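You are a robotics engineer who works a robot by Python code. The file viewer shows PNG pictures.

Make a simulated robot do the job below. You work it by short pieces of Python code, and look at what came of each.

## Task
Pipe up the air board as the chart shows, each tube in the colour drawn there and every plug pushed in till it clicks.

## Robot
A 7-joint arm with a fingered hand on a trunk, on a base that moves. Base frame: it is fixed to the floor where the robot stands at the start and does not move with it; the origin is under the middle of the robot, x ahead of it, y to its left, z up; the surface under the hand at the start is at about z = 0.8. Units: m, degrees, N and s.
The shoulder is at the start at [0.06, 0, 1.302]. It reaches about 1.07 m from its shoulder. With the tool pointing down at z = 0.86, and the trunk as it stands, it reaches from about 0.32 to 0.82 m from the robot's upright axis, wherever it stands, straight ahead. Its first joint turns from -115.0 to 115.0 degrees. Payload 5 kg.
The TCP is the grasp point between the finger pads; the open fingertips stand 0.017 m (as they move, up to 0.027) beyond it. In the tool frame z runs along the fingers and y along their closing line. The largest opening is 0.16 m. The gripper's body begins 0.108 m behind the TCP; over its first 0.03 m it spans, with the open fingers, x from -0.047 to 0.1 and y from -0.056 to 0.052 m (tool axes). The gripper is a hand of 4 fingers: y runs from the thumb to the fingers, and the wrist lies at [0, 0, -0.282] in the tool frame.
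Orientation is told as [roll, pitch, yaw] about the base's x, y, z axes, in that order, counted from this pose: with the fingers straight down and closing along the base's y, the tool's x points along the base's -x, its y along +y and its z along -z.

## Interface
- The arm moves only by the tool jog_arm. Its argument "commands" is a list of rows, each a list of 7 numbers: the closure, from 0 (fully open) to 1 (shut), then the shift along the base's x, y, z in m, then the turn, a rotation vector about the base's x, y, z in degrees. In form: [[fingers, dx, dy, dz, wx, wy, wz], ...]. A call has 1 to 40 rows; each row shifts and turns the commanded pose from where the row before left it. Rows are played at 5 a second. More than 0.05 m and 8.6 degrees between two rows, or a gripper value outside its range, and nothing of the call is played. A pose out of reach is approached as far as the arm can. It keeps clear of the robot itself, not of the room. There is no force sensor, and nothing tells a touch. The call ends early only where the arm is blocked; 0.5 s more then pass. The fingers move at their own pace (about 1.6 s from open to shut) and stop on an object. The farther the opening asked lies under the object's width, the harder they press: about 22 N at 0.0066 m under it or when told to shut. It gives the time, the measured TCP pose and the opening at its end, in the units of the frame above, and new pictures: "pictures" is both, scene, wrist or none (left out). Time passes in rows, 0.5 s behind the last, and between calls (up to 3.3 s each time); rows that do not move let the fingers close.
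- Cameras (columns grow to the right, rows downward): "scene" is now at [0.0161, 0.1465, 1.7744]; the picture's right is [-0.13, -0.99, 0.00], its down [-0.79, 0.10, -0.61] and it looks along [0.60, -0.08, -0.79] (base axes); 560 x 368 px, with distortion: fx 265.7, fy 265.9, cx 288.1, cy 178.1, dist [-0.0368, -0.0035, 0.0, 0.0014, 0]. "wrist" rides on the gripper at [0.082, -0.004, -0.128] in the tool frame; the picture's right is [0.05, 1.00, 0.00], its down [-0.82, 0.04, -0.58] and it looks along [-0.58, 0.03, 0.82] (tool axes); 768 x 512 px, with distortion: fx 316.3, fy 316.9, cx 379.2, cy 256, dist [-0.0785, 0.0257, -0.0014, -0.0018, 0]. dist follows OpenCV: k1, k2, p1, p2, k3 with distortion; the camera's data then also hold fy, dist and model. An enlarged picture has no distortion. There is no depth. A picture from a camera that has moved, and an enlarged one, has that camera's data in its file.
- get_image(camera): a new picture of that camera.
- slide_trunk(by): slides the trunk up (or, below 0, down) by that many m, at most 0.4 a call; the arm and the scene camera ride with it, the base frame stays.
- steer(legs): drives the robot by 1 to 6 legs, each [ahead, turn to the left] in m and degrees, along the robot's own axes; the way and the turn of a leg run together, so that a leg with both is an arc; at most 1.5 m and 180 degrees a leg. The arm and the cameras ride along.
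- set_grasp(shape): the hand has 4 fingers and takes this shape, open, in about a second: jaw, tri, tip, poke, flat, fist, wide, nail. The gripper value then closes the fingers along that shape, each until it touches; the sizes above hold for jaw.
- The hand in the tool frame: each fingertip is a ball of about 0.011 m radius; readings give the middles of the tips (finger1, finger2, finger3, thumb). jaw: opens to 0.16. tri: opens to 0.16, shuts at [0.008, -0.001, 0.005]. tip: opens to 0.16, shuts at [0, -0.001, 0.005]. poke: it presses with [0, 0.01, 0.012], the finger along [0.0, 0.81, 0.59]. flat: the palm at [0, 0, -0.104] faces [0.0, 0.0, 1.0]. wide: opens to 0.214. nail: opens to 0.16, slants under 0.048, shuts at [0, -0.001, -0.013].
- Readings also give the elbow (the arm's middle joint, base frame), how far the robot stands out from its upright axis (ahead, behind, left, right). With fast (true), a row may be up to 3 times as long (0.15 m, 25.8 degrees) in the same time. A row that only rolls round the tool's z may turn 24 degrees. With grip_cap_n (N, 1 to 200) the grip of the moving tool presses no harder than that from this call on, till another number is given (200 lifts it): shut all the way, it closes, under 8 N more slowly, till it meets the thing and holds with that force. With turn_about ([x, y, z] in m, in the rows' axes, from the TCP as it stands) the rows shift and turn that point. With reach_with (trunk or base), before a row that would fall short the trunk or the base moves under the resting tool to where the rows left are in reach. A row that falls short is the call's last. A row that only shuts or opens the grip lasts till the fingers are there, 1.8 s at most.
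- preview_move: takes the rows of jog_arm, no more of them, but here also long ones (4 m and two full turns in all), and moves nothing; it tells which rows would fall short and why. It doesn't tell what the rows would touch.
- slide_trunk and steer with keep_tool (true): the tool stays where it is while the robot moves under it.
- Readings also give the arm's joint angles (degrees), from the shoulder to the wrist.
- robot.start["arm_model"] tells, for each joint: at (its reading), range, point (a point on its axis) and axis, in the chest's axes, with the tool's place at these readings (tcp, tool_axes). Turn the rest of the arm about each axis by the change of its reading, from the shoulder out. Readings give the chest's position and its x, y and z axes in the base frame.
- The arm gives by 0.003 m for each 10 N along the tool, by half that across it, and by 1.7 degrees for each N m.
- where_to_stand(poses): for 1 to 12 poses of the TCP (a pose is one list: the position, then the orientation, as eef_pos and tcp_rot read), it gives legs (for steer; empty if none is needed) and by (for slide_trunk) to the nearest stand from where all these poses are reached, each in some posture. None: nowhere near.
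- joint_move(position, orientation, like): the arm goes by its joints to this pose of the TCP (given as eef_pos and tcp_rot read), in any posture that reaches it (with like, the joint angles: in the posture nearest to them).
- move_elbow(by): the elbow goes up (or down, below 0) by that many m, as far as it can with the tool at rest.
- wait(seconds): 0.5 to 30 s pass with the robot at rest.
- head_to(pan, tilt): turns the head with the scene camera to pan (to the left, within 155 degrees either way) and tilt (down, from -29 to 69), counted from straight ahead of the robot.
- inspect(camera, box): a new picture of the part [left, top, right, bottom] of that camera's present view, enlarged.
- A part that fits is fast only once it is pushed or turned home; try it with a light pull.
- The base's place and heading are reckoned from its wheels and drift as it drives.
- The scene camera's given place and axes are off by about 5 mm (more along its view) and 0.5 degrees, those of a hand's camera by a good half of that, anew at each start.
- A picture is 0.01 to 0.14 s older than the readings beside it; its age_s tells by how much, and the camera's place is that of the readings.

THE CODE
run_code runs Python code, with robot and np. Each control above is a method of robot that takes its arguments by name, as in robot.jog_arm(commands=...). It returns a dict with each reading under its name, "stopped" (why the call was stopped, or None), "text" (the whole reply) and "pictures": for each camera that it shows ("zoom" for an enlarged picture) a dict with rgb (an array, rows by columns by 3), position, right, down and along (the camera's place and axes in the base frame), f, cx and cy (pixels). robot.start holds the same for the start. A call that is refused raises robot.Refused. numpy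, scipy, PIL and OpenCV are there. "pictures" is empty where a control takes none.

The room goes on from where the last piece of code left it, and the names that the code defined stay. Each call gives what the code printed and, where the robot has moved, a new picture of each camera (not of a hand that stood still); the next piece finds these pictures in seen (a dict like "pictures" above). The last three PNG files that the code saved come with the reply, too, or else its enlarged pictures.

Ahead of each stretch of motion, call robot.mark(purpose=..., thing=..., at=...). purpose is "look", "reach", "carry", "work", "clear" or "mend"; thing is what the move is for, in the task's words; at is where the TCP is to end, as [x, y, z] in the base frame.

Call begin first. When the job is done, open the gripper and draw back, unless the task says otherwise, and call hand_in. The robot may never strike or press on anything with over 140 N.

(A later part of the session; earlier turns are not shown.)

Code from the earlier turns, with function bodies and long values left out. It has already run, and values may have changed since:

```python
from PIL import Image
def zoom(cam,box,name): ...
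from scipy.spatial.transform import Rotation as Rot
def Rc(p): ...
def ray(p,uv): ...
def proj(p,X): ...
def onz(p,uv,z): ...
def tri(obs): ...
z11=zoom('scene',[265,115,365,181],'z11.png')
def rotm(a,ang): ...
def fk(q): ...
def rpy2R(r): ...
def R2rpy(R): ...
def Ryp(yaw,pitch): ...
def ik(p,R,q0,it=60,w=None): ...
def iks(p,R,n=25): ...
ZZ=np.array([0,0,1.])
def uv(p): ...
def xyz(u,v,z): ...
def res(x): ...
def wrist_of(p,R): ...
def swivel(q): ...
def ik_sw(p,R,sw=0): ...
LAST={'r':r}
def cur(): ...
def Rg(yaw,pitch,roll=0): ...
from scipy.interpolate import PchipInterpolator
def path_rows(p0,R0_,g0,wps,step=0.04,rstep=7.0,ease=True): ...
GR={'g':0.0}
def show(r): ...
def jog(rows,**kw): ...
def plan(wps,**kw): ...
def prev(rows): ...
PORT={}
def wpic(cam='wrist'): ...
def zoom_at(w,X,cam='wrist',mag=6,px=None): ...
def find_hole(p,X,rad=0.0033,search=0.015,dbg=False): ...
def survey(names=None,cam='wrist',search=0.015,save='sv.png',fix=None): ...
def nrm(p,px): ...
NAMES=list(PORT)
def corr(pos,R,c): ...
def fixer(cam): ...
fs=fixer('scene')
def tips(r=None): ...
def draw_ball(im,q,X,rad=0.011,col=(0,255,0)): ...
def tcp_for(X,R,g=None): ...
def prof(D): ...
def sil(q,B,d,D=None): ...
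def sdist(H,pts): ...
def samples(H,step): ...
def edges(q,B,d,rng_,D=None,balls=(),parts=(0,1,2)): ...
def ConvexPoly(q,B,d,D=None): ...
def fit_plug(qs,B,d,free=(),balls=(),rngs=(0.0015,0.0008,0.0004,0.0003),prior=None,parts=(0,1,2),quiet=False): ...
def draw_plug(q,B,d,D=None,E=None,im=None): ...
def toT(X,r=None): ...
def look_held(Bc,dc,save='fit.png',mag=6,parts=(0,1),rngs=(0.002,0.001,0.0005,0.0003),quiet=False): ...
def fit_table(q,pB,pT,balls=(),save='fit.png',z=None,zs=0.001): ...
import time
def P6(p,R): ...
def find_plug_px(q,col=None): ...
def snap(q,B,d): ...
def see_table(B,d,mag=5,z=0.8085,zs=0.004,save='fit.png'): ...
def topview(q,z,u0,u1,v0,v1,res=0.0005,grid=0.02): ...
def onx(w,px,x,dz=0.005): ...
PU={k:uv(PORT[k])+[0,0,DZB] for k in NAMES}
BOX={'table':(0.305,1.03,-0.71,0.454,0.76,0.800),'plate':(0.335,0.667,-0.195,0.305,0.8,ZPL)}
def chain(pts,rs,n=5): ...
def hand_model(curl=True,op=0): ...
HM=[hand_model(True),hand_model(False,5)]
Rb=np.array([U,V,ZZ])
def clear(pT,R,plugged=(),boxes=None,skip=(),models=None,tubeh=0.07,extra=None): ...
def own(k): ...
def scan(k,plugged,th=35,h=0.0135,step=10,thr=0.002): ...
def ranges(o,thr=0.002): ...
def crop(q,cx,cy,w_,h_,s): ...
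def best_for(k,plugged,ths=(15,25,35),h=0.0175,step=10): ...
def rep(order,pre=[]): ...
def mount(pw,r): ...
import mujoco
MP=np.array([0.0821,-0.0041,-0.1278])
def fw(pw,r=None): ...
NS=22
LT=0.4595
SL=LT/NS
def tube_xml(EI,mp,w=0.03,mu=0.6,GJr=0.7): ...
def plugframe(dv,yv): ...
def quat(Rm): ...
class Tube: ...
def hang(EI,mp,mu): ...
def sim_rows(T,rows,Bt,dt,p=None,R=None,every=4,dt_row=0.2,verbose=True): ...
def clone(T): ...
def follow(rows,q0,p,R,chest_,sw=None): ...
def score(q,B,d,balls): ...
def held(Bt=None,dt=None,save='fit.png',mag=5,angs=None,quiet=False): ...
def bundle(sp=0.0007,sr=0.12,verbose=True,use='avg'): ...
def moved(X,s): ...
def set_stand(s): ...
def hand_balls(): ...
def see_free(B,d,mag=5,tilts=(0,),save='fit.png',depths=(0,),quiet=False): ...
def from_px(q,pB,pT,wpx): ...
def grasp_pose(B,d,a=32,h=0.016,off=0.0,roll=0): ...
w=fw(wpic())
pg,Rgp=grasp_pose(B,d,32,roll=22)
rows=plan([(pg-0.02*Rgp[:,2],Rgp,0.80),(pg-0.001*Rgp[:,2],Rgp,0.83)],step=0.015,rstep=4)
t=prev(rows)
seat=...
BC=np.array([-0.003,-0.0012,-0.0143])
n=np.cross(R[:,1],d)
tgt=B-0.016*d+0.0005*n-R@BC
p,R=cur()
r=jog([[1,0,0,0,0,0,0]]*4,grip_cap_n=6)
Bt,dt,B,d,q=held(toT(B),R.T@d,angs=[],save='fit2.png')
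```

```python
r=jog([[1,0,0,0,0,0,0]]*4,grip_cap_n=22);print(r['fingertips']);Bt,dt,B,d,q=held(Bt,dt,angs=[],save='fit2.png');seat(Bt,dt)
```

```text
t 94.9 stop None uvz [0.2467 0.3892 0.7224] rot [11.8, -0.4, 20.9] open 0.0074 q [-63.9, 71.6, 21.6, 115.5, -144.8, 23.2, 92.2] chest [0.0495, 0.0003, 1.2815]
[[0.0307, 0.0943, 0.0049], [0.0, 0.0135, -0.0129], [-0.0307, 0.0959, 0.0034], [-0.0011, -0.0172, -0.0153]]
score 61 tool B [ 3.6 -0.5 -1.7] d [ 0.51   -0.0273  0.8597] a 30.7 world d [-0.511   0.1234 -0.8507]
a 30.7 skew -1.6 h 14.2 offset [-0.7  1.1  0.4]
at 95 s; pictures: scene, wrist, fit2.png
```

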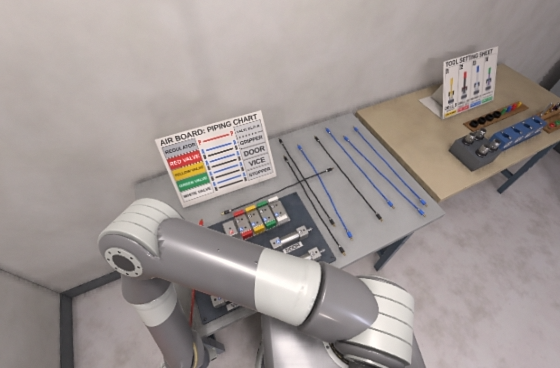

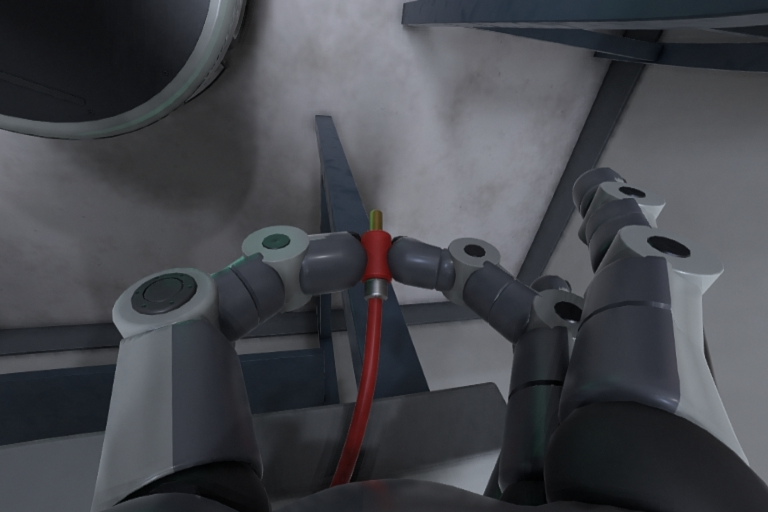

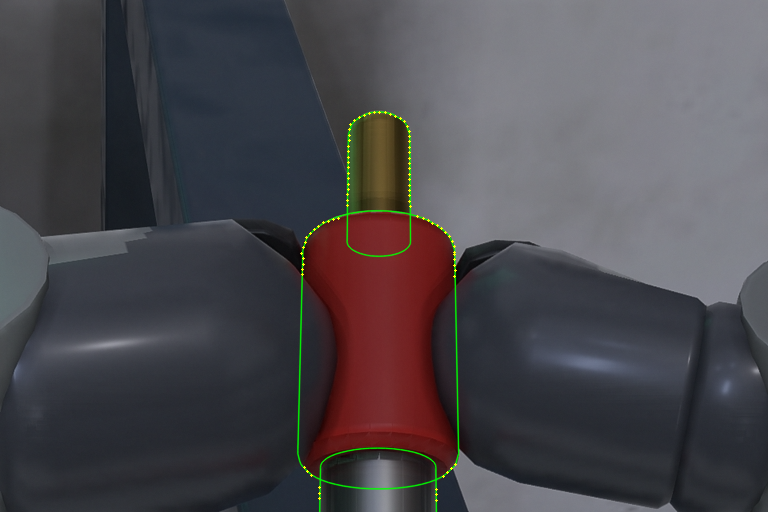

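```python
def drape(EI,mp,mu=0.8,pin=None):
    far=np.array([0.672,0.193,0.868]);dr=np.array([0.215,0.385,0.80])-far;dr/=np.linalg.norm(dr);dr=np.array([-0.922,0.387,0])
    T=Tube(far,-dr,np.array([-0.387,-0.922,0]),EI,mp,mu=mu)
    T.d.mocap_pos[0]=far;T.rest(2.0);return T
for EI,mp in[(0.0009,0.004),(0.0009,0.008),(0.0009,0.012),(0.0006,0.004),(0.0012,0.012)]:
    T=drape(EI,mp);T_,err,e,dd=hang(EI,mp,0.8) if False else (0,0,0,0);print(EI,mp,T.end())
print(uv(B),uv(d))
```

```text
0.0009 0.004 (array([0.2114, 0.3759, 0.7402]), array([-0.77  ,  0.2937, -0.5664]))
0.0009 0.008 (array([0.2237, 0.3727, 0.7235]), array([-0.6358,  0.2549, -0.7286]))
0.0009 0.012 (array([0.2302, 0.3665, 0.7156]), array([-0.5648,  0.19  , -0.8031]))
0.0006 0.004 (array([0.217 , 0.3733, 0.7314]), array([-0.7041,  0.2677, -0.6577]))
0.0012 0.012 (array([0.2271, 0.3719, 0.7199]), array([-0.6031,  0.2452, -0.759 ]))
[0.2432 0.3882 0.7239] [-0.511   0.1234 -0.8507]
at 95 s; pictures: none, as the robot has not moved
```

```python
ws=fs(wpic('scene'))
Rh=rpy2R([0.3,-41.7,104.0]);ph=xyz(0.6696,0.2594,1.2412);Bh=Rb@(ph+Rh@np.array([0.0145,-0.001,-0.012]));dh=Rb@Rh@np.array([0.948,0.032,-0.316]);yh=Rb@Rh[:,1]
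def freehang(EI,mp):
    T=Tube(Bh+[0,0,0.3],dh,yh,EI,mp);T.m.dof_damping[6:]*=6;T.rest(2.5);return T.pts()-[0,0,0.3],T.end()[0]-[0,0,0.3]
for EI,mp in[(0.0009,0.008),(0.0009,0.014),(0.0007,0.010),(0.0007,0.014),(0.0012,0.02),(0.001,0.02)]:
    P_h,e_h=freehang(EI,mp);px=proj(ws,np.vstack([P_h[8::4],e_h])@Rb)
    print(EI,mp,'free',px.round(0).tolist(),'drape',drape(EI,mp).end()[0].round(3),'hang',(hang(EI,mp,0.8)[1]*1e3).round())
```

```text
0.0009 0.008 free [[96.0, 189.0], [87.0, 206.0], [79.0, 222.0], [71.0, 237.0], [65.0, 248.0]] drape [0.224 0.373 0.723] hang [ 3.  3.  0. -3. -6. -5.]
0.0009 0.014 free [[110.0, 192.0], [107.0, 210.0], [105.0, 225.0], [103.0, 239.0], [101.0, 250.0]] drape [0.231 0.366 0.715] hang [  2.   0.  -4.  -9. -13. -11.]
0.0007 0.01 free [[107.0, 192.0], [103.0, 209.0], [99.0, 225.0], [95.0, 239.0], [91.0, 250.0]] drape [0.23  0.366 0.716] hang [ -0.  -3.  -8. -13. -16. -13.]
0.0007 0.014 free [[119.0, 194.0], [119.0, 211.0], [120.0, 226.0], [120.0, 239.0], [121.0, 249.0]] drape [0.236 0.365 0.711] hang [ -1.  -5. -10. -15. -18. -15.]
0.0012 0.02 free [[112.0, 192.0], [112.0, 210.0], [111.0, 225.0], [110.0, 239.0], [110.0, 249.0]] drape [0.234 0.365 0.712] hang [ 4.  5.  3. -1. -4. -5.]
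0.001 0.02 free [[119.0, 193.0], [122.0, 210.0], [123.0, 225.0], [125.0, 238.0], [126.0, 248.0]] drape [0.238 0.367 0.709] hang [  2.   0.  -4.  -9. -13. -12.]
at 95 s; pictures: none, as the robot has not moved
```

```python
from scipy.optimize import minimize
def static_hang(B,d,EI,mp,w=0.03):
    hd=-d*[1,1,0];hd/=np.linalg.norm(hd);a0=np.arctan2(-d[2],-d@hd);Ls=np.r_[np.full(NS,SL),0.03];k=np.full(NS+1,EI/SL);k[[0,-1]]*=2
    m=np.r_[np.full(NS,w*SL),mp];arm=np.r_[m[:-1]*SL/2+(np.cumsum(m[::-1])[::-1][1:])*SL,mp*0.019]*9.81
    def E(a):
        da=np.diff(np.r_[a0,a]);g=k*da-np.r_[(k*da)[1:],0]+arm*np.cos(a);return 1e3*(0.5*k@da**2+arm@np.sin(a)),1e3*g
    a=minimize(E,np.linspace(a0,-1.5,NS+1),jac=True,method='L-BFGS-B').x
    P=np.vstack([[0,0],np.cumsum(np.c_[Ls*np.cos(a),Ls*np.sin(a)],0)]);return B-0.03*d+np.outer(P[:,0],hd)+np.outer(P[:,1],ZZ)
for EI,mp in[(0.0009,0.004),(0.0009,0.008),(0.0009,0.014),(0.0012,0.014),(0.0012,0.02),(0.0006,0.008),(0.0012,0.03)]:
    P_h=static_hang(Bh,dh,EI,mp);print(EI,mp,proj(ws,P_h[[5,8,12,16,23]]@Rb).round(0).tolist(),P_h[-1].round(3))
```

```text
0.0009 0.004 [[112.0, 177.0], [114.0, 192.0], [122.0, 208.0], [133.0, 222.0], [150.0, 242.0]] [0.687 0.408 0.832]
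0.0009 0.008 [[115.0, 178.0], [118.0, 192.0], [128.0, 208.0], [139.0, 221.0], [156.0, 241.0]] [0.684 0.387 0.824]
0.0009 0.014 [[118.0, 178.0], [123.0, 193.0], [134.0, 208.0], [145.0, 221.0], [162.0, 241.0]] [0.683 0.37  0.815]
0.0012 0.014 [[114.0, 177.0], [118.0, 192.0], [128.0, 208.0], [139.0, 221.0], [156.0, 241.0]] [0.684 0.387 0.824]
0.0012 0.02 [[117.0, 178.0], [122.0, 193.0], [133.0, 208.0], [143.0, 221.0], [161.0, 241.0]] [0.683 0.373 0.818]
0.0006 0.008 [[120.0, 179.0], [126.0, 193.0], [137.0, 208.0], [147.0, 221.0], [164.0, 240.0]] [0.682 0.363 0.811]
0.0012 0.03 [[120.0, 179.0], [127.0, 193.0], [138.0, 208.0], [149.0, 221.0], [165.0, 240.0]] [0.682 0.359 0.81 ]
at 95 s; pictures: none, as the robot has not moved
```

```python
EI0,MP0=0.0009,0.009
def tube_from(points,B,d,y):
    """start a model tube along a polyline that begins at the held plug's collar"""
    T=Tube(B,d,y,EI0,MP0,mu=0.8);pts_=np.vstack([B-0.03*d,B-0.04*d,points]);s=np.r_[0,np.cumsum(np.linalg.norm(np.diff(pts_,axis=0),axis=1))]
    f=PchipInterpolator(s,pts_);ss=np.clip(np.r_[np.arange(NS+1)*SL,LT+0.03],0,s[-1]);Q=f(ss);F=plugframe(d,y)
    for i in range(NS+1):
        t=Q[i+1]-Q[i]
        if np.linalg.norm(t)<1e-4: t=F[:,0]
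        t=F.T@t/np.linalg.norm(t);ax=np.cross([1,0,0],t);an=np.arctan2(np.linalg.norm(ax),t[0]);rr=Rot.from_rotvec(ax/(np.linalg.norm(ax)+1e-12)*an)
        T.d.qpos[7+4*i:11+4*i]=np.roll(rr.as_quat(),1);F=F@rr.as_matrix()
    T.m.opt.viscosity=0.02;mujoco.mj_forward(T.m,T.d);T.rest(0.5);return T
p,R=cur()
T4=tube_from([(0.30,0.365,0.812),(0.445,0.302,0.86),(0.574,0.248,0.872),(0.64,0.21,0.87),(0.70,0.18,0.86)],uv(B),uv(d),Rb@R[:,1]);print(T4.end())
def R_insert(dt,psi):
    """tool axes that stand the held plug upright, the hand leaning by heading psi"""
    a=np.degrees(np.arctan2(dt[0],dt[2]));R=Rg(psi+18,-a);dw=R@dt;ax=np.cross(dw,-ZZ)
    return Rot.from_rotvec(ax/(np.linalg.norm(ax)+1e-12)*np.arcsin(min(1,np.linalg.norm(ax)))).as_matrix()@R
def ins_pose(k,Bt,dt,psi,above):
    R=R_insert(dt,psi);return PORT[k]+[0,0,above]-R@Bt,R
for psi in(20,25,30,35,40):
    pp,RR=ins_pose('P',Bt,dt,psi,0);print(psi,clear(uv(pp),RR,skip=own('P')))
pP,RP=ins_pose('P',Bt,dt,30,0.035)
wps=[(xyz(0.25,0.395,0.86),Rg(22,12),1),(xyz(0.29,0.41,1.06),Rg(35,20),1),(xyz(0.37,0.44,1.23),Rg(55,15),1),(xyz(0.42,0.44,1.14),Rg(60,0),1),(xyz(0.50,0.28,1.02),Rg(55,-15),1),(pP+[0,0,0.03],RP,1)]
rows=plan(wps,step=0.035,rstep=6);prev(rows)
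T=clone(T4);pA,RA=sim_rows(T,rows,Bt,dt,every=3)
T.go(PU['P'],np.array([0,0,-1.]),Rb@RP[:,1],1.5);T.rest(1);print(T.end());print(T.pts()[::3].round(3))
```

```text
(array([0.6626, 0.1961, 0.8426]), array([ 0.8312, -0.4181, -0.3665]))
20 (np.float64(-0.0032978159384164287), 'f3', 'knob')
25 (np.float64(0.0036681704562654613), 'thumb', 'valves')
30 (np.float64(0.003942012963003255), 'thumb', 'valves')
35 (np.float64(0.0043396675169466645), 'thumb', 'valves')
40 (np.float64(0.0037082356400997244), 'thumb', 'bcap')
32 rows: every row is in reach
fingertips at the last pose, as now bent (base frame): [[0.441, 0.347, 0.912], [0.515, 0.305, 0.938], [0.476, 0.386, 0.942], [0.536, 0.283, 0.94]]
2 tcp [0.248 0.392 0.808] end [0.672 0.185 0.823] [ 0.72 -0.41 -0.55]
5 tcp [0.255 0.398 0.909] end [0.672 0.186 0.818] [ 0.7  -0.39 -0.6 ]
8 tcp [0.276 0.405 1.01 ] end [0.659 0.198 0.827] [ 0.71 -0.34 -0.62]
11 tcp [0.307 0.417 1.114] end [0.629 0.216 0.856] [ 0.65 -0.37 -0.67]
14 tcp [0.353 0.436 1.218] end [0.469 0.404 0.837] [-0.09 -0.18 -0.98]
17 tcp [0.401 0.443 1.179] end [0.477 0.665 0.839] [-0.    0.27 -0.96]
20 tcp [0.447 0.411 1.099] end [0.555 0.467 0.74 ] [-0.03 -0.08 -1.  ]
23 tcp [0.481 0.322 1.045] end [0.569 0.476 0.705] [ 0.01  0.11 -0.99]
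26 tcp [0.523 0.24  0.994] end [0.568 0.465 0.692] [ 0.01  0.11 -0.99]
29 tcp [0.57  0.162 0.948] end [0.56  0.496 0.714] [-0.03  0.44 -0.9 ]
final end [0.56  0.491 0.744] [-0.05  0.57 -0.82] top [0.587 0.183 0.997]
(array([0.5604, 0.4891, 0.7383]), array([-0.0452,  0.5162, -0.8553]))
[[0.592 0.12  0.891]
 [0.589 0.151 0.943]
 [0.584 0.212 0.955]
 [0.579 0.272 0.939]
 [0.575 0.326 0.909]
 [0.57  0.377 0.872]
 [0.566 0.424 0.831]
 [0.563 0.463 0.782]]
at 95 s; pictures: scene, wrist
```

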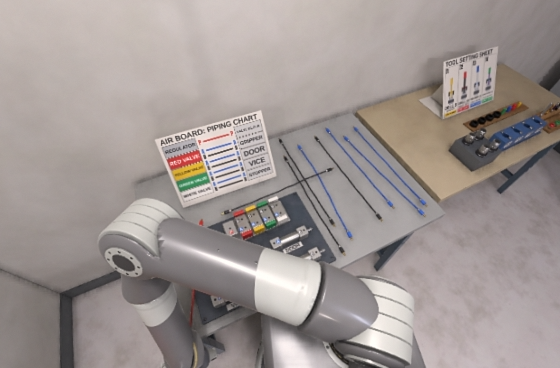

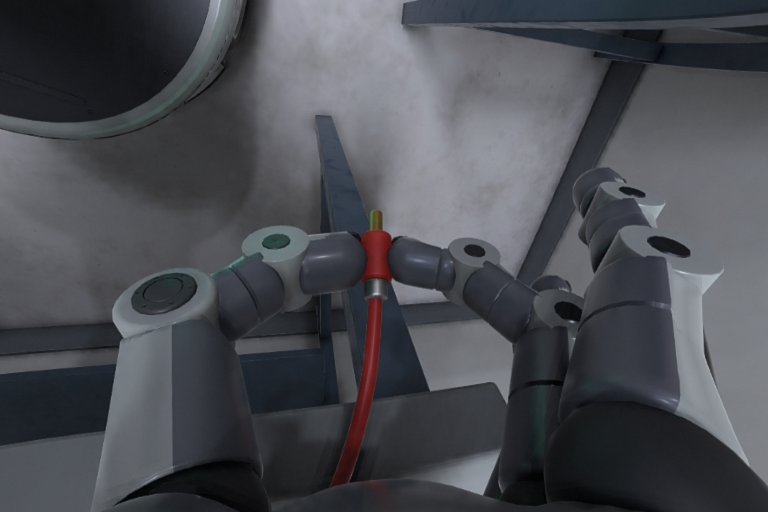

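```python
robot.mark(purpose='carry',thing='red plug to valve block P',at=list(map(float,pP)))
wps=[(xyz(0.255,0.395,0.86),Rg(22,12),1),(xyz(0.35,0.37,1.06),Rg(25,20),1),(xyz(0.45,0.34,1.25),Rg(35,20),1),(xyz(0.45,0.38,1.28),Rg(50,15),1),(xyz(0.44,0.44,1.25),Rg(60,10),1)]
rows=plan(wps,step=0.03,rstep=6);t=prev(rows)
T=clone(T4);pA,RA=sim_rows(T,rows,Bt,dt,every=3)
if t.startswith('every'):
    r=jog(rows);Bt,dt,B,d,q=held(Bt,dt,angs=[50,70]);seat(Bt,dt)
```

```text
26 rows: every row is in reach
fingertips at the last pose, as now bent (base frame): [[0.185, 0.576, 1.252], [0.273, 0.563, 1.263], [0.214, 0.628, 1.242], [0.299, 0.548, 1.266]]
2 tcp [0.25  0.393 0.796] end [0.67  0.185 0.824] [ 0.72 -0.41 -0.55]
5 tcp [0.258 0.395 0.88 ] end [0.674 0.182 0.815] [ 0.69 -0.39 -0.61]
8 tcp [0.291 0.387 0.959] end [0.68  0.182 0.81 ] [ 0.71 -0.36 -0.61]
11 tcp [0.337 0.374 1.036] end [0.682 0.181 0.809] [ 0.72 -0.36 -0.59]
14 tcp [0.382 0.36  1.117] end [0.675 0.205 0.813] [ 0.5  -0.46 -0.73]
17 tcp [0.432 0.345 1.201] end [0.629 0.347 0.822] [ 0.13 -0.04 -0.99]
20 tcp [0.45  0.343 1.259] end [0.552 0.42  0.864] [-0.05  0.04 -1.  ]
23 tcp [0.448 0.398 1.276] end [0.603 0.439 0.898] [ 0.08 -0.07 -0.99]
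final end [0.552 0.528 0.871] [ 0.03 -0.03 -1.  ] top [0.48  0.478 1.287]
t 100.6 stop None uvz [0.4386 0.4405 1.2531] rot [-0.1, 10.2, 59.9] open 0.0029 q [-83.4, 33.0, -18.3, 72.3, -136.1, -104.6, 128.3] chest [0.0496, 0.0001, 1.2813]
no pin seen
no pin seen
no pin seen
score 3 tool B [ 5.   1.  -1.5] d [0.851  0.096  0.5164] a 58.7 world d [-0.755  -0.5496 -0.3577]
a 58.7 skew 5.5 h 13.7 offset [-3.6  0.9  5.8]
at 101 s; pictures: scene, wrist, fit.png
```

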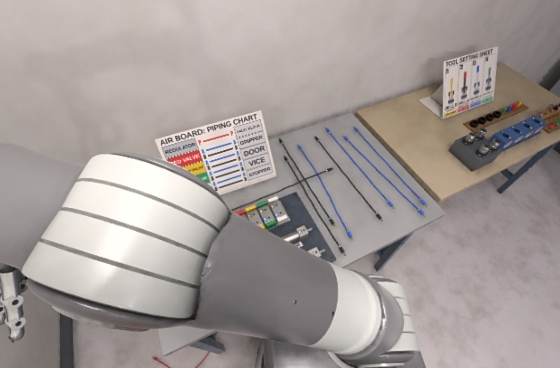

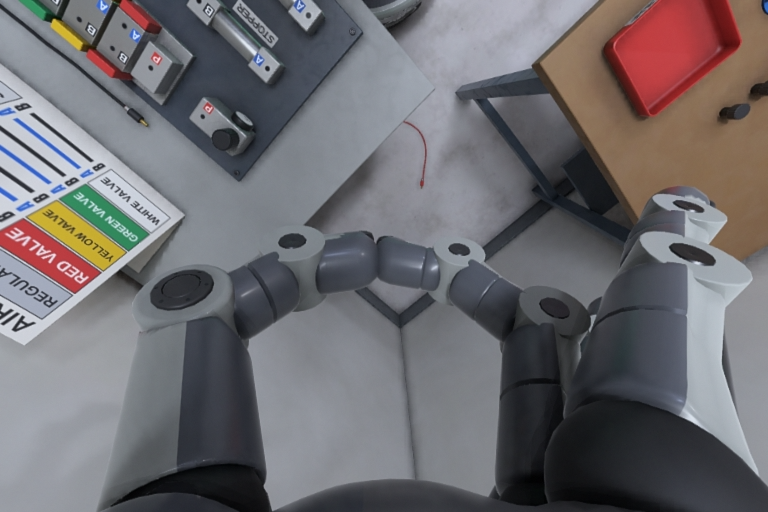

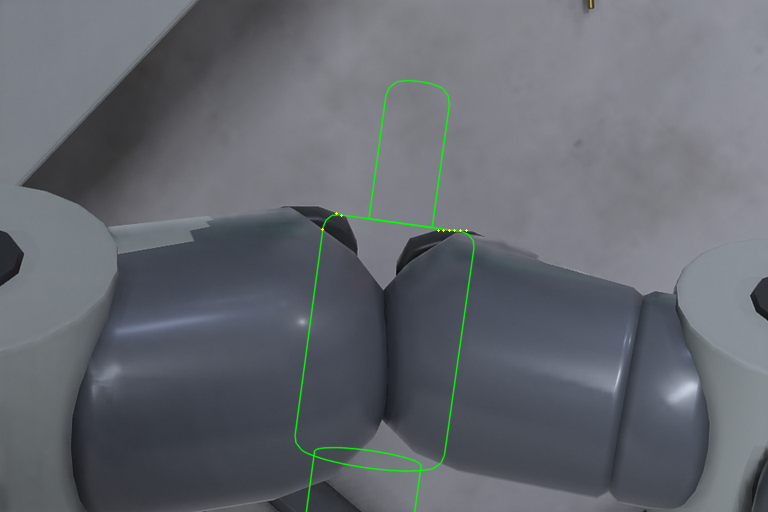

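```python
zw=fw(zoom('wrist',[360,80,520,210],'fit3.png'));zs=fs(zoom('scene',[135,315,245,368],'fit2.png'))
w=fw(wpic());print([uv(onz(w,px,0.005)).round(3) for px in [(422,187),(425,150),(405,122)]])
ws=fs(wpic('scene'));print([uv(onz(ws,px,0.005)).round(3) for px in [(153,357),(166,366),(200,364),(209,352),(222,350)]])
print(LAST['r']['text'])
```

```text
[array([0.487, 0.767, 0.005]), array([0.372, 0.659, 0.005]), array([0.355, 0.519, 0.005])]
[array([0.493, 0.768, 0.005]), array([0.419, 0.71 , 0.005]), array([0.349, 0.536, 0.005]), array([0.384, 0.474, 0.005]), array([0.362, 0.404, 0.005])]
clock: 100.6
eef_pos: [0.281, 0.5545, 1.2531]
tcp_rot: [-0.1, 10.2, 59.9]
opening: 0.0029
shape: nail
fingertips: [[0.0307, 0.0943, 0.0049], [0.0, 0.005, -0.016], [-0.0299, 0.0949, 0.0043], [0.0, -0.0116, -0.0174]]
joint angles: [-83.4, 33.0, -18.3, 72.3, -136.1, -104.6, 128.3]
elbow: [0.151, 0.2383, 1.5869]
joints allow a turn about the tool's z of: [50.0, -320.0]
trunk travel left (down, up): [-0.891, 0.099]
robot x, y, heading: [0.0482, -0.0016, 0.1]
stands out: [0.319, 0.302, 0.651, 0.345]
chest position: [0.0496, 0.0001, 1.2813]
chest axes: [[1.0, -0.0001, -0.0001], [0.0001, 1.0, -0.0001], [0.0001, 0.0001, 1.0]]
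head pan, tilt: [-7.5, 52.6]
at 103 s; pictures: fit3.png, fit2.png
```

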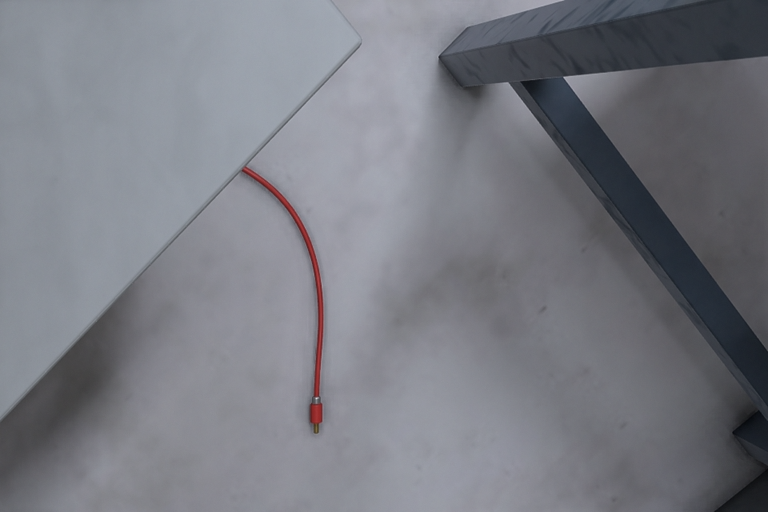

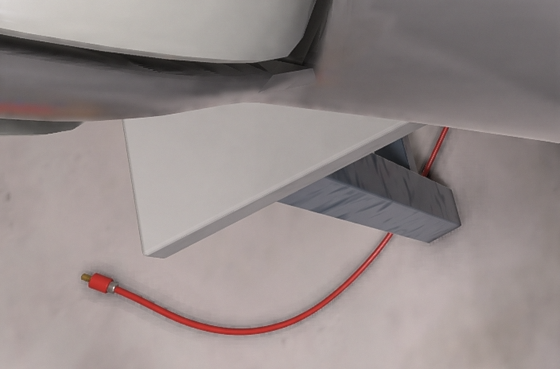

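```python
print('plug',uv(onz(zw,(316,411),0.007)),uv(onz(zw,(316,432),0.007)))
print('side table foot',uv(onz(zw,(445,62),0)),uv(onz(zw,(470,85),0)),'rear foot',uv(onz(zw,(745,440),0)))
for z in(0.72,0.76,0.8): print('side table corner',z,uv(onz(w,(535,65),z)),uv(onz(w,(608,0),z)),uv(onz(w,(635,200),z)))
print('our foot',[uv(onz(zs,px,0)).round(3) for px in[(430,242),(461,224),(452,190)]])
print('wall',[uv(onz(w,px,0)).round(3) for px in[(400,312),(545,203)]])
def moment(T):
    """bending moment at the pinch, in the plug frame: twist, about the closing line (weak), about the third axis"""
    q_=T.d.qpos[7:11];rv=Rot.from_quat(np.roll(q_,-1)).as_rotvec();return rv*T.m.jnt_stiffness[1]
Th=hang(0.0009,0.009,0.8)[0];print('5N slip',moment(Th))
def hangM(droop):
    dd=np.array([np.cos(np.radians(droop)),0,-np.sin(np.radians(droop))]);P_=static_hang(np.zeros(3),dd,0.0009,0.009);x=-(P_[:,0]+0.015*dd[0])
    return 9.81*(0.03*SL*((x[:NS]+x[1:NS+1])/2).sum()+0.009*x[-1])
print([(a_,round(hangM(a_),4)) for a_ in(-60,-30,0,24,50,70,89)])
```

```text
plug [0.4691 0.7617 0.007 ] [0.4855 0.78   0.007 ]
side table foot [0.1345 0.5893 0.    ] [0.1297 0.6245 0.    ] rear foot [0.1365 1.1499 0.    ]
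side table corner 0.72 [0.1311 0.5576 0.72  ] [-0.0224  0.5653  0.72  ] [0.1128 0.9442 0.72  ]
side table corner 0.76 [0.147  0.5482 0.76  ] [0.0027 0.5555 0.76  ] [0.1298 0.9118 0.76  ]
side table corner 0.8 [0.163  0.5388 0.8   ] [0.0278 0.5457 0.8   ] [0.1468 0.8793 0.8   ]
our foot [array([0.35 , 0.426, 0.   ]), array([0.351, 0.389, 0.   ]), array([0.387, 0.388, 0.   ])]
wall [array([1.017, 1.181, 0.   ]), array([0.13 , 1.227, 0.   ])]
5N slip [-0.      0.009   0.0001]
[(-60, np.float64(0.0088)), (-30, np.float64(0.0166)), (0, np.float64(0.0228)), (24, np.float64(0.0262)), (50, np.float64(0.028)), (70, np.float64(0.0281)), (89, np.float64(0.0273))]
at 103 s; pictures: none, as the robot has not moved
```

```python
for k in NAMES:
    if k in BOX:
        b=BOX[k];dv=PU[k][1]-(b[3]-0.0105 if k[-1]=='A' else b[2]+0.0105);BOX[k]=(b[0],b[1],b[2]+dv,b[3]+dv,b[4],b[5])
for k in['valves','fcap','bcap','Pblk','rail','reg','knob','gauge','plate','stopbar','vicebar','doorbar','gripbar','stoprod','vicerod','doorrod','griprod']:
    b=BOX[k];BOX[k]=(b[0],b[1],b[2]+0.004,b[3]+0.004,b[4],b[5])
def lay(v0,port,via=None,verbose=True):
    T=Tube(np.array([0.235,v0,0.8075]),np.array([-1,0,0.]),np.array([0,1.,0]),EI0,MP0,mu=0.8);T.m.opt.viscosity=0.005;T.rest(0.1)
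    P=PU[port];y=np.array([0,1.,0]);Ms=[]
    def D(droop,az): return np.array([-np.cos(np.radians(droop))*np.cos(np.radians(az)),-np.cos(np.radians(droop))*np.sin(np.radians(az)),-np.sin(np.radians(droop))])
    for B_,d_,tt in [((0.25,v0,0.9),D(20,0),1),((0.40,(v0+P[1])/2,0.95),D(40,-20),1.5),(P+[-0.03,0,0.06],D(80,-20),1.5),(P,D(90,0),1)]:
        T.go(np.array(B_),d_,y,tt);Ms.append(moment(T).round(3).tolist())
    T.rest(1);e,dd=T.end();print(v0,port,'end',e.round(3),'slope %.0f az %.0f'%(np.degrees(np.arcsin(-dd[2])),np.degrees(np.arctan2(dd[1],dd[0]))),'span %.2f'%np.linalg.norm((e-P)[:2]),'top %.3f'%T.pts()[:,2].max(),Ms[1:]);return T
for v0,port in[(-0.229,'whtB'),(-0.255,'grnB'),(-0.29,'yelB'),(-0.29,'whtA'),(-0.44,'redB'),(-0.52,'whtA'),(-0.61,'yelA'),(-0.65,'redA')]: T=lay(v0,port)
```

```text
-0.229 whtB end [ 0.78  -0.223  0.807] slope 0 az 28 span 0.23 top 0.963 [[-0.0, 0.008, -0.009], [-0.001, 0.001, -0.013], [-0.0, -0.006, -0.012]]
-0.255 grnB end [ 0.772 -0.25   0.807] slope 3 az 6 span 0.28 top 0.962 [[-0.0, 0.008, -0.009], [-0.001, -0.0, -0.013], [-0.0, -0.006, -0.012]]
-0.29 yelB end [ 0.767 -0.286  0.807] slope 16 az -19 span 0.34 top 0.967 [[-0.0, 0.008, -0.009], [-0.0, 0.002, -0.012], [-0.0, -0.003, -0.011]]
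-0.29 whtA end [ 0.773 -0.286  0.807] slope 6 az 10 span 0.29 top 0.963 [[-0.0, 0.008, -0.009], [-0.0, 0.002, -0.013], [-0.0, -0.003, -0.012]]
-0.44 redB end [ 0.698 -0.328  0.806] slope 20 az -82 span 0.41 top 0.967 [[0.001, 0.012, -0.004], [-0.0, 0.009, -0.019], [-0.0, 0.005, -0.012]]
-0.52 whtA end [ 0.718 -0.452  0.806] slope 21 az -74 span 0.40 top 0.967 [[0.0, 0.009, -0.008], [-0.0, 0.011, -0.017], [-0.0, 0.006, -0.011]]
-0.61 yelA end [ 0.644 -0.378  0.806] slope 21 az -85 span 0.40 top 0.967 [[0.0, 0.014, -0.009], [-0.0, 0.008, -0.019], [-0.0, 0.004, -0.012]]
-0.65 redA end [ 0.621 -0.333  0.806] slope 21 az -89 span 0.40 top 0.967 [[-0.0, 0.014, -0.009], [-0.0, 0.007, -0.02], [-0.0, 0.004, -0.012]]
at 103 s; pictures: none, as the robot has not moved
```

```python
PAIRS={'P':'reg','redA':'gripA','redB':'gripB','yelA':'doorA','yelB':'doorB','grnA':'viceA','grnB':'viceB','whtA':'stopA','whtB':'stopB'}
def arch2d(A,B_):
    hd=(B_-A)*[1,1,0];S=np.linalg.norm(hd);hd/=S;k=np.full(NS+1,EI0/SL);k[[0,-1]]*=2;arm=0.03*SL*9.81*SL*(np.arange(NS)[::-1]+0.5)
    def E(a):
        da=np.diff(np.r_[np.pi/2,a,-np.pi/2]);return 1e3*(0.5*k@da**2+arm@np.sin(a))
    c=[dict(type='eq',fun=lambda a:100*np.array([SL*np.cos(a).sum()-S,SL*np.sin(a).sum()-(B_[2]-A[2])]))]
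    a=minimize(E,np.linspace(1.5,-1.5,NS),constraints=c,method='SLSQP',options=dict(maxiter=300)).x
    P=np.vstack([[0,0],np.cumsum(np.c_[SL*np.cos(a),SL*np.sin(a)],0)]);return A+[0,0,0.03]+np.outer(P[:,0],hd)+np.outer(P[:,1],ZZ),(np.pi/2-a[0])*k[0],(a[-1]+np.pi/2)*k[-1]
ARCH={}
for a_,b_ in PAIRS.items():
    P_,m0,m1=arch2d(PU[a_],PU[b_]);ARCH[a_]=np.vstack([P_,(P_[1:]+P_[:-1])/2]);print(a_,b_,'top %.3f'%P_[:,2].max(),'M %.3f %.3f'%(m0,m1))
def hand_tip(curl=True,op=0):
    H={}
    def fing(nm,x,tip,dip,pip,mcp,r):
        o=chain([(x,)+tip,(x,)+dip,(x,)+pip,(x,)+mcp],[r,r,r+1.5,r+3],4)
        for (y,z),rr,hl in((dip,r,13),(pip,r+2.5,15)):
            for sx in(-1,1):
                for t in np.arange(0,6.28,1.05): o.append(np.array([x+sx*(hl-3),y+(rr-3)*np.cos(t),z+(rr-3)*np.sin(t),3.5]))
        H[nm]=np.array(o)/1000
    fing('thumb',0,(-17-op,4),(-31-op,-20),(-55-op*.6,-54),(-35,-105),11.8)
    fing('f2',0,(15+op,6),(32+op,-17),(47+op*.6,-56),(35,-105),10.2)
    for nm,x in(('f1',30),('f3',-30)):
        if curl: fing(nm,x,(96,4),(82,-25),(62,-62),(35,-105),10.5)
        else: fing(nm,x,(124,-14),(108,-36),(78,-66),(35,-105),10.5)
    H['palm']=HM[0]['palm'];H['cam']=HM[0]['cam'];return H
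HT=[hand_tip(True),hand_tip(False,5)];GT=np.array([0,-0.001,0.005])
SA=np.vstack([S_ for H in HT for S_ in H.values()])
BLO=lambda:np.array([b[0::2] for b in BOX.values()]);BHI=lambda:np.array([b[1::2] for b in BOX.values()])
PSI=np.arange(-180,180,10);THS=(18,28)
def table_for(k,h=0.016):
    """per heading: rigid clearance to the board, to each plug, and soft clearance to each arch (hand and line of sight)"""
    out={}
    for th in THS:
        for psi in PSI:
            R=Rg(psi+18,-th);Ru=Rb@R;pT=PU[k]+[0,0,h]-Ru@GT;C=pT+SA[:,:3]@Ru.T;r_=SA[:,3]
            dd=np.maximum(BLO()[None]-C[:,None],C[:,None]-BHI()[None]);s=np.linalg.norm(np.maximum(dd,0),axis=2)+np.minimum(dd.max(2),0)-r_[:,None]
            far=np.linalg.norm(SA[:,:3]-GT,axis=1)>0.022;board=min(s[far].min(),s[:,list(BOX).index('bcap')].min())
            cam=pT+Ru@MP;los=PU[k]+np.linspace(0.08,1,24)[:,None]*(cam-PU[k]);C2=np.vstack([C,los]);r2=np.r_[r_,np.full(24,0.001)]
            pl={}
            for j in NAMES:
                if j==k or np.linalg.norm(PU[j]-PU[k])>0.2: continue
                hh=np.hypot(*(C2[:,:2]-PU[j][:2]).T);z=C2[:,2]-PU[j][2]
                pl[j]=min((np.hypot(np.maximum(hh-rr,0),np.maximum(z-top,0))-r2).min() for rr,top in((0.007,0.022),(0.005,0.03),(0.003,0.045)))
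            ar={}
            for j,A in ARCH.items():
                hgt=A[:,2]-0.885;dist=np.linalg.norm(C2[:,None]-A[None],axis=2)-r2[:,None]-0.003
                ar[j]=(dist+0.25*np.maximum(hgt,0)[None]).min()
            out[(psi,th)]=(board,pl,ar)
    return out
t0=time.time();TAB={k:table_for(k) for k in NAMES};print(time.time()-t0)
def options(k,done,extra_plugs=(),psis=None):
    plugs=set(done)|{PAIRS[j] for j in done}|set(extra_plugs)
    o=[(min([b]+[pl[j] for j in plugs if j in pl]+[ar[j] for j in done]),key) for key,(b,pl,ar) in TAB[k].items() if psis is None or psis(key[0])]
    return sorted(o,reverse=True)
import itertools,functools
TU=[k for k in PAIRS if k!='P']
@functools.lru_cache(None)
def step_val(k,done): return min(options(k,done)[0][0],options(PAIRS[k],done)[0][0])
@functools.lru_cache(None)
def bestseq(done):
    if len(done)==8: return (9,0,())
    c=[]
    for k in TU:
        if k in done: continue
        m,s,seq=bestseq(tuple(sorted(done+(k,))));v=step_val(k,done);c.append((round(min(m,v),3),s+min(v,0.008),(k,)+seq))
    return max(c)
m,s,seq=bestseq(());print(m,seq)
def report(seq):
    for i,k in enumerate(seq):
        for e in(k,PAIRS[k]): print('%-6s'%e,' '.join('%d/%d(%d)'%(ps,th,c*1e3) for c,(ps,th) in options(e,tuple(seq[:i]))[:10]))
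report(seq+('P',))
```

```text
P reg top 1.084 M -0.007 -0.007
redA gripA top 1.061 M -0.000 -0.001
redB gripB top 1.027 M 0.007 0.006
yelA doorA top 1.078 M -0.006 -0.007
yelB doorB top 1.063 M -0.001 -0.001
grnA viceA top 1.009 M 0.010 0.009
grnB viceB top 1.038 M 0.004 0.004
whtA stopA top 1.008 M 0.010 0.009
whtB stopB top 1.051 M 0.002 0.001
24.934502840042114
0.004 ('grnB', 'yelB', 'redB', 'yelA', 'redA', 'grnA', 'whtA', 'whtB')
grnB   -180/18(9) -180/28(9) -170/18(7) -170/28(6) 170/18(5) 170/28(5) -160/18(4) -160/28(3) 160/18(2) 160/28(2)
viceB  90/18(13) 80/18(13) 140/18(13) -150/18(13) -160/18(13) -170/18(13) -180/18(13) 70/18(13) 100/18(13) 130/18(13)
yelB   -160/18(3) -160/28(3) -150/28(0) -170/28(0) -150/18(0) -30/18(0) -30/28(0) -170/18(0) 30/18(-1) 150/18(-1)
doorB  170/18(13) 160/18(13) 150/18(13) 140/18(13) -150/18(13) -160/18(13) -170/18(13) -180/18(13) 130/18(13) -140/18(13)
redB   -10/28(4) -20/18(2) -20/28(2) -10/18(0) -150/28(0) -150/18(0) -30/18(0) -30/28(0) 30/18(-1) 0/28(-1)
gripB  90/18(13) 80/18(13) 170/18(13) 160/18(13) 150/18(13) 140/18(13) -150/18(13) -160/18(13) -170/18(13) -180/18(13)
yelA   10/28(12) 0/28(7) 10/18(4) -140/18(3) 140/18(2) 50/28(2) 40/18(2) 20/28(2) -140/28(1) 70/28(0)
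doorA  30/18(13) 10/18(13) 0/18(13) 40/18(13) 30/28(13) 10/28(13) 0/28(13) 20/18(12) 40/28(11) 20/28(11)
redA   -30/28(12) -30/18(12) -40/18(11) -20/28(9) -40/28(9) -20/18(6) -50/18(5) -60/18(5) -60/28(4) -10/28(4)
gripA  30/18(13) -40/18(13) -50/18(13) 40/18(13) 80/18(13) 90/18(13) 70/18(13) 100/18(13) 60/18(13) 110/18(13)
grnA   30/28(9) 30/18(8) 150/28(4) 150/18(3) -140/18(3) 140/18(3) 40/18(1) 160/28(0) 170/18(0) 40/28(0)
viceA  30/18(13) 20/18(13) 10/18(13) 0/18(13) -10/18(13) -20/18(13) -30/18(13) -40/18(13) -50/18(13) 40/18(13)
whtA   80/18(10) 50/18(9) 70/28(7) -130/18(7) -120/28(5) -140/18(5) 140/28(5) -80/18(4) 120/18(4) 80/28(4)
stopA  0/18(13) -10/18(13) -20/18(13) -30/18(13) -40/18(13) -10/28(13) -20/28(13) -30/28(13) -40/28(13) 140/18(13)
whtB   170/28(4) 160/18(3) 160/28(2) 170/18(0) 150/18(0) 150/28(0) -140/28(-1) -140/18(-1) -150/18(-1) -180/28(-1)
stopB  -60/18(7) -40/18(6) -50/18(6) -180/18(4) -80/18(3) 20/18(3) -180/28(3) 130/18(2) -60/28(2) 90/18(2)
P      -50/18(13) -60/18(13) -70/18(13) -80/18(13) -90/18(13) -100/18(13) -110/18(13) -120/18(13) -60/28(12) -70/28(12)
reg    100/18(13) 100/28(12) 120/28(12) -90/18(11) 120/18(10) -80/18(9) 110/18(8) -90/28(8) -100/18(8) 130/28(7)
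at 103 s; pictures: none, as the robot has not moved
```

```python
def chest_pos(): return np.array(LAST['r']['chest position'])
def chest_R(): return np.array(LAST['r']['chest axes']).T
def fkw(q):
    p,R,ps,_=fk(q);C=chest_R();return chest_pos()+C@p,C@R,chest_pos()+ps@C.T
def ikw(p,R,sw=0): C=chest_R();return ik_sw(C.T@(p-chest_pos()),C.T@R,sw)
def jpath(q0,q1,n=9,models=None):
    for t in np.linspace(0,1,n):
        q=(1-t)*np.array(q0)+t*np.array(q1);p,R,ps=fkw(q);c=clear(uv(p),R,models=models);print(uv(p).round(2),R2rpy(R).round(0),'clear %.3f %s %s'%c,'elbow',uv(ps[3]).round(2))
ws=fs(wpic('scene'));zs=fs(zoom_at(ws,xyz(0.70,-0.385,0.807),cam='scene',mag=6));Image.fromarray(zs['rgb']).save('fit2.png')
print(uv(onz(fs(z11),(343,275),0.807)),uv(onz(fs(z11),(365,269),0.807)))
KX=xyz(0.702,-0.382,0.807);Rk=Rg(-72,0)
sols=ikw(KX+[0,0,0.09],Rk);print(np.array(sols).round(0))
jpath(LAST['r']['joint angles'],sols[0])
```

```text
[ 0.706  -0.3885  0.807 ] [ 0.7035 -0.409   0.807 ]
[[  12.   65.   -0.   65.  -15.   57.  -46.]
 [  12.   65.   -0.   65. -165.  -57.  165.]]
[0.44 0.44 1.25] [-0. 10. 60.] clear 0.403 thumb knob elbow [0.22 0.18 1.59]
[0.52 0.51 1.23] [23. -3. 55.] clear 0.374 thumb knob elbow [0.27 0.17 1.57]
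[0.67 0.52 1.24] [ 40. -20.  38.] clear 0.372 thumb knob elbow [0.32 0.15 1.55]
[0.85 0.44 1.25] [ 52. -32.  11.] clear 0.374 cam knob elbow [0.37 0.11 1.53]
[0.99 0.24 1.24] [ 57. -39. -19.] clear 0.383 cam knob elbow [0.41 0.06 1.5 ]
[ 1.04 -0.01  1.17] [ 50. -40. -42.] clear 0.341 thumb table elbow [ 0.44 -0.01  1.48]
[ 0.97 -0.23  1.07] [ 32. -35. -56.] clear 0.254 thumb table elbow [ 0.45 -0.08  1.46]
[ 0.84 -0.36  0.97] [ 13. -22. -63.] clear 0.164 f1 table elbow [ 0.44 -0.15  1.43]
[ 0.7  -0.38  0.9 ] [  0.  -0. -72.] clear 0.084 f1 table elbow [ 0.42 -0.22  1.41]
at 103 s; pictures: fit2.png
```

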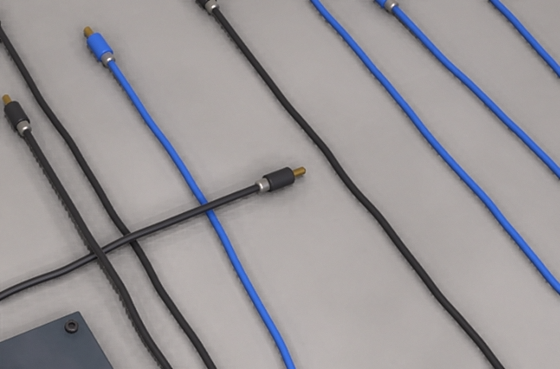

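```python
z_=zoom('scene',[285,165,325,195],'fit2.png')
Image.fromarray(topview(fs(zoom('scene',[280,110,445,250],'t3.png')),0.805,0.28,1.02,-0.72,-0.15,res=0.0007,grid=0.05)).save('t1.png')
```

```text
at 103 s; pictures: fit2.png, t3.png, t1.png
```

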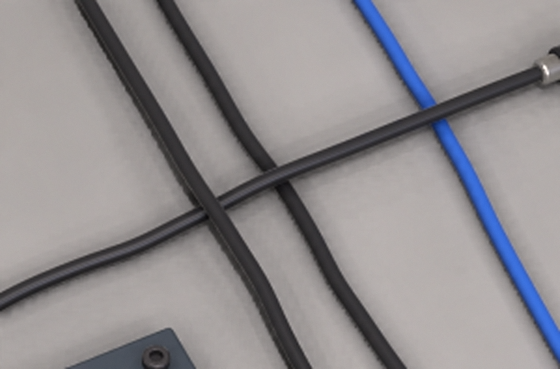

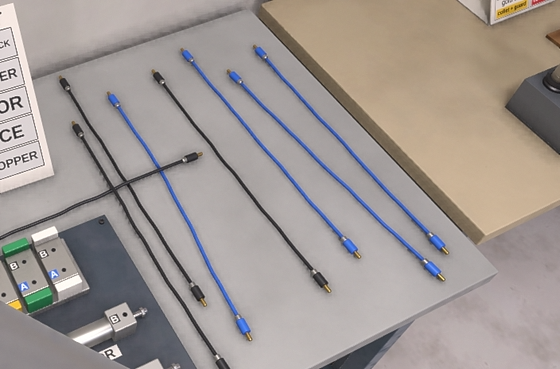

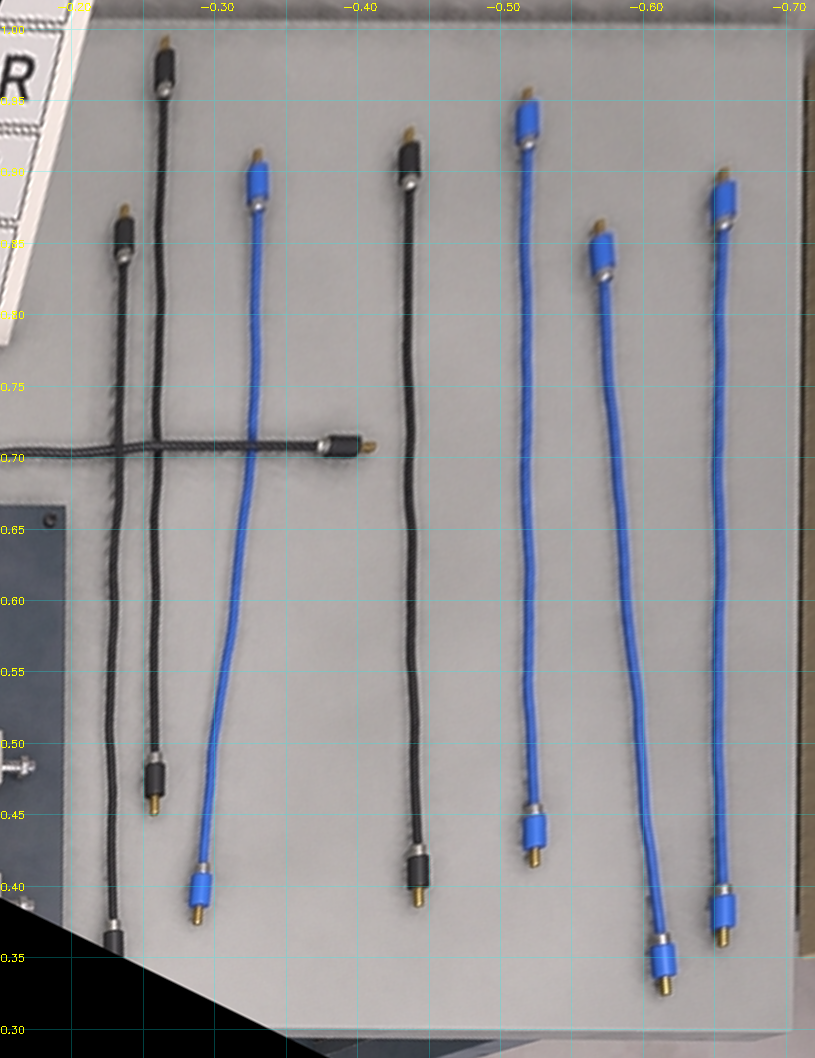

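```python
for k in TU:
    m,s,seq=bestseq((k,));print(k,round(step_val(k,()),3),m,seq)
print()
for a_ in ('yelB','grnB','redB'):
    for b_ in ('yelB','grnB','redB','whtB'):
        if a_!=b_:
            m,s,seq=bestseq(tuple(sorted((a_,b_))));print(a_,b_,round(step_val(a_,()),3),round(step_val(b_,(a_,)),3),m,seq)
report(('yelB','grnB','redB'))
```

```text
redA 0.014 0.003 ('yelB', 'yelA', 'whtA', 'redB', 'grnA', 'grnB', 'whtB')
redB 0.009 0.003 ('yelB', 'yelA', 'whtA', 'redA', 'grnA', 'grnB', 'whtB')
yelA 0.014 0.003 ('grnA', 'redB', 'yelB', 'whtA', 'redA', 'grnB', 'whtB')
yelB 0.004 0.004 ('redB', 'yelA', 'whtA', 'redA', 'grnA', 'grnB', 'whtB')
grnA 0.013 0.004 ('grnB', 'yelB', 'redB', 'yelA', 'whtA', 'whtB', 'redA')
grnB 0.009 0.004 ('yelB', 'redB', 'yelA', 'redA', 'grnA', 'whtA', 'whtB')
whtA 0.013 0.003 ('yelB', 'yelA', 'redB', 'redA', 'grnA', 'grnB', 'whtB')
whtB 0.01 0.001 ('grnB', 'yelB', 'redB', 'yelA', 'redA', 'grnA', 'whtA')

yelB grnB 0.004 0.004 0.004 ('redB', 'yelA', 'redA', 'grnA', 'whtA', 'whtB')
yelB redB 0.004 0.004 0.004 ('yelA', 'whtA', 'redA', 'grnA', 'grnB', 'whtB')
yelB whtB 0.004 0.01 -0.001 ('redB', 'yelA', 'whtA', 'redA', 'grnA', 'grnB')
grnB yelB 0.009 0.004 0.004 ('redB', 'yelA', 'redA', 'grnA', 'whtA', 'whtB')
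grnB redB 0.009 0.009 -0.001 ('yelA', 'yelB', 'redA', 'grnA', 'whtA', 'whtB')
grnB whtB 0.009 0.004 0.001 ('yelB', 'redB', 'yelA', 'redA', 'grnA', 'whtA')
redB yelB 0.009 0.003 0.004 ('yelA', 'whtA', 'redA', 'grnA', 'grnB', 'whtB')
redB grnB 0.009 0.009 -0.001 ('yelA', 'yelB', 'redA', 'grnA', 'whtA', 'whtB')
redB whtB 0.009 0.01 -0.001 ('yelA', 'whtA', 'redA', 'grnA', 'grnB', 'yelB')
yelB   -160/18(3) -160/28(3) 20/18(2) -170/18(2) 20/28(0) -150/28(0) -170/28(0) -150/18(0) -30/18(0) -30/28(0)
doorB  170/18(13) 160/18(13) 150/18(13) 140/18(13) -150/18(13) -160/18(13) -170/18(13) -180/18(13) 130/18(13) -140/18(13)
grnB   170/28(4) 160/18(2) 160/28(2) 170/18(0) 30/18(0) 150/18(0) 150/28(0) 20/18(0) -150/18(-1) -140/28(-1)
viceB  90/18(13) 80/18(13) 140/18(13) -150/18(13) -160/18(13) -170/18(13) -180/18(13) 70/18(13) 100/18(13) 130/18(13)
redB   -10/28(4) -20/18(2) -20/28(2) -10/18(0) -150/28(0) -150/18(0) -30/18(0) -30/28(0) 30/18(-1) 0/28(-1)
gripB  90/18(13) 80/18(13) 170/18(13) 160/18(13) 150/18(13) 140/18(13) -150/18(13) -160/18(13) -170/18(13) -180/18(13)
at 103 s; pictures: none, as the robot has not moved
```

```python
K3=xyz(0.408,-0.441,0.807)
Rk=Rg(10,0);sols=ikw(K3+[0,0,0.10],Rk);print(np.array(sols).round(0))
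jpath(LAST['r']['joint angles'],sols[0],models=HT)
for nm,p_,R_ in[('hang',xyz(0.24,-0.44,0.80),Rg(8,0)),('regrasp',xyz(0.25,-0.44,0.77),Rg(18,20)),('doorB',PORT['doorB'],Rg(58,-22)),('pick2',xyz(0.72,-0.425,0.82),Rg(148,35)),('pick2',xyz(0.72,-0.425,0.82),Rg(125,35)),('yelB',PORT['yelB'],Rg(218,-22)),('yelB',PORT['yelB'],Rg(38,-22))]:
    print(nm,np.array(ikw(p_,R_)).round(0).tolist())
```

```text
[[  35.   45.   -0.  109.   -8.   30. -143.]
 [  35.   45.   -0.  109. -172.  -30.   52.]]
[0.44 0.44 1.25] [-0. 10. 60.] clear 0.389 thumb knob elbow [0.22 0.18 1.59]
[0.51 0.46 1.22] [24. -3. 65.] clear 0.348 thumb knob elbow [0.27 0.15 1.58]
[0.65 0.43 1.22] [ 34. -26.  56.] clear 0.333 thumb knob elbow [0.32 0.11 1.57]
[0.8  0.31 1.22] [ 31. -47.  43.] clear 0.332 cam knob elbow [0.36 0.05 1.56]
[0.91 0.09 1.19] [ 12. -57.  37.] clear 0.317 cam bcap elbow [ 0.38 -0.01  1.56]
[ 0.9  -0.17  1.13] [-13. -52.  37.] clear 0.276 cam bcap elbow [ 0.38 -0.08  1.55]
[ 0.77 -0.37  1.04] [-22. -35.  27.] clear 0.182 f1 table elbow [ 0.37 -0.15  1.54]
[ 0.57 -0.47  0.96] [-17. -14.  15.] clear 0.111 f1 table elbow [ 0.33 -0.22  1.53]
[ 0.41 -0.44  0.91] [-0. -0. 10.] clear 0.091 f2 table elbow [ 0.28 -0.28  1.53]
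hang [[54.0, 56.0, -0.0, 117.0, -2.0, 8.0, -154.0], [54.0, 56.0, -0.0, 117.0, -178.0, -8.0, 30.0]]
regrasp [[41.0, 64.0, -0.0, 106.0, -49.0, 31.0, -118.0], [41.0, 64.0, -0.0, 106.0, 147.0, -31.0, 78.0]]
doorB [[11.0, 49.0, -0.0, 136.0, 113.0, 28.0, 73.0], [11.0, 49.0, -0.0, 136.0, -53.0, -28.0, -93.0]]
pick2 [[10.0, 68.0, -0.0, 87.0, -125.0, 17.0, -134.0], [10.0, 68.0, -0.0, 87.0, 64.0, -17.0, 54.0]]
pick2 [[5.0, 71.0, -0.0, 78.0, -84.0, 31.0, -159.0], [5.0, 71.0, -0.0, 78.0, 112.0, -31.0, 37.0]]
yelB [[-26.0, 62.0, -0.0, 85.0, -23.0, 65.0, 65.0], [-26.0, 62.0, -0.0, 85.0, -168.0, -65.0, -80.0]]
yelB [[-20.0, 49.0, -0.0, 124.0, 150.0, 18.0, 94.0], [-20.0, 49.0, -0.0, 124.0, -21.0, -18.0, -77.0]]
at 103 s; pictures: none, as the robot has not moved
```

```python
robot.mark(purpose='reach',thing='black tube for door B, near plug',at=list(map(float,K3+[0,0,0.01])))
def setshape(s):
    r=robot.set_grasp(shape=s);LAST['r']=r;GR['g']=0;return r
def jmove(p,R,like):
    r=robot.joint_move(position=list(map(float,p)),orientation=list(map(float,R2rpy(R))),like=list(map(float,like)));LAST['r']=r;show(r)
    if r['stopped']: print(r['text'])
    return r
setshape('tip')
try: r=jmove(K3+[0,0,0.12],Rk,sols[0])
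except robot.Refused as e: print(e)
```

```text
t 114.0 stop None uvz [ 0.4086 -0.4413  0.926 ] rot [-0.1, 0.1, 9.9] open 0.1596 q [36.4, 42.9, 1.4, 109.7, -10.6, 31.9, -141.2] chest [0.0506, -0.0001, 1.2827]
at 114 s; pictures: scene, wrist
```

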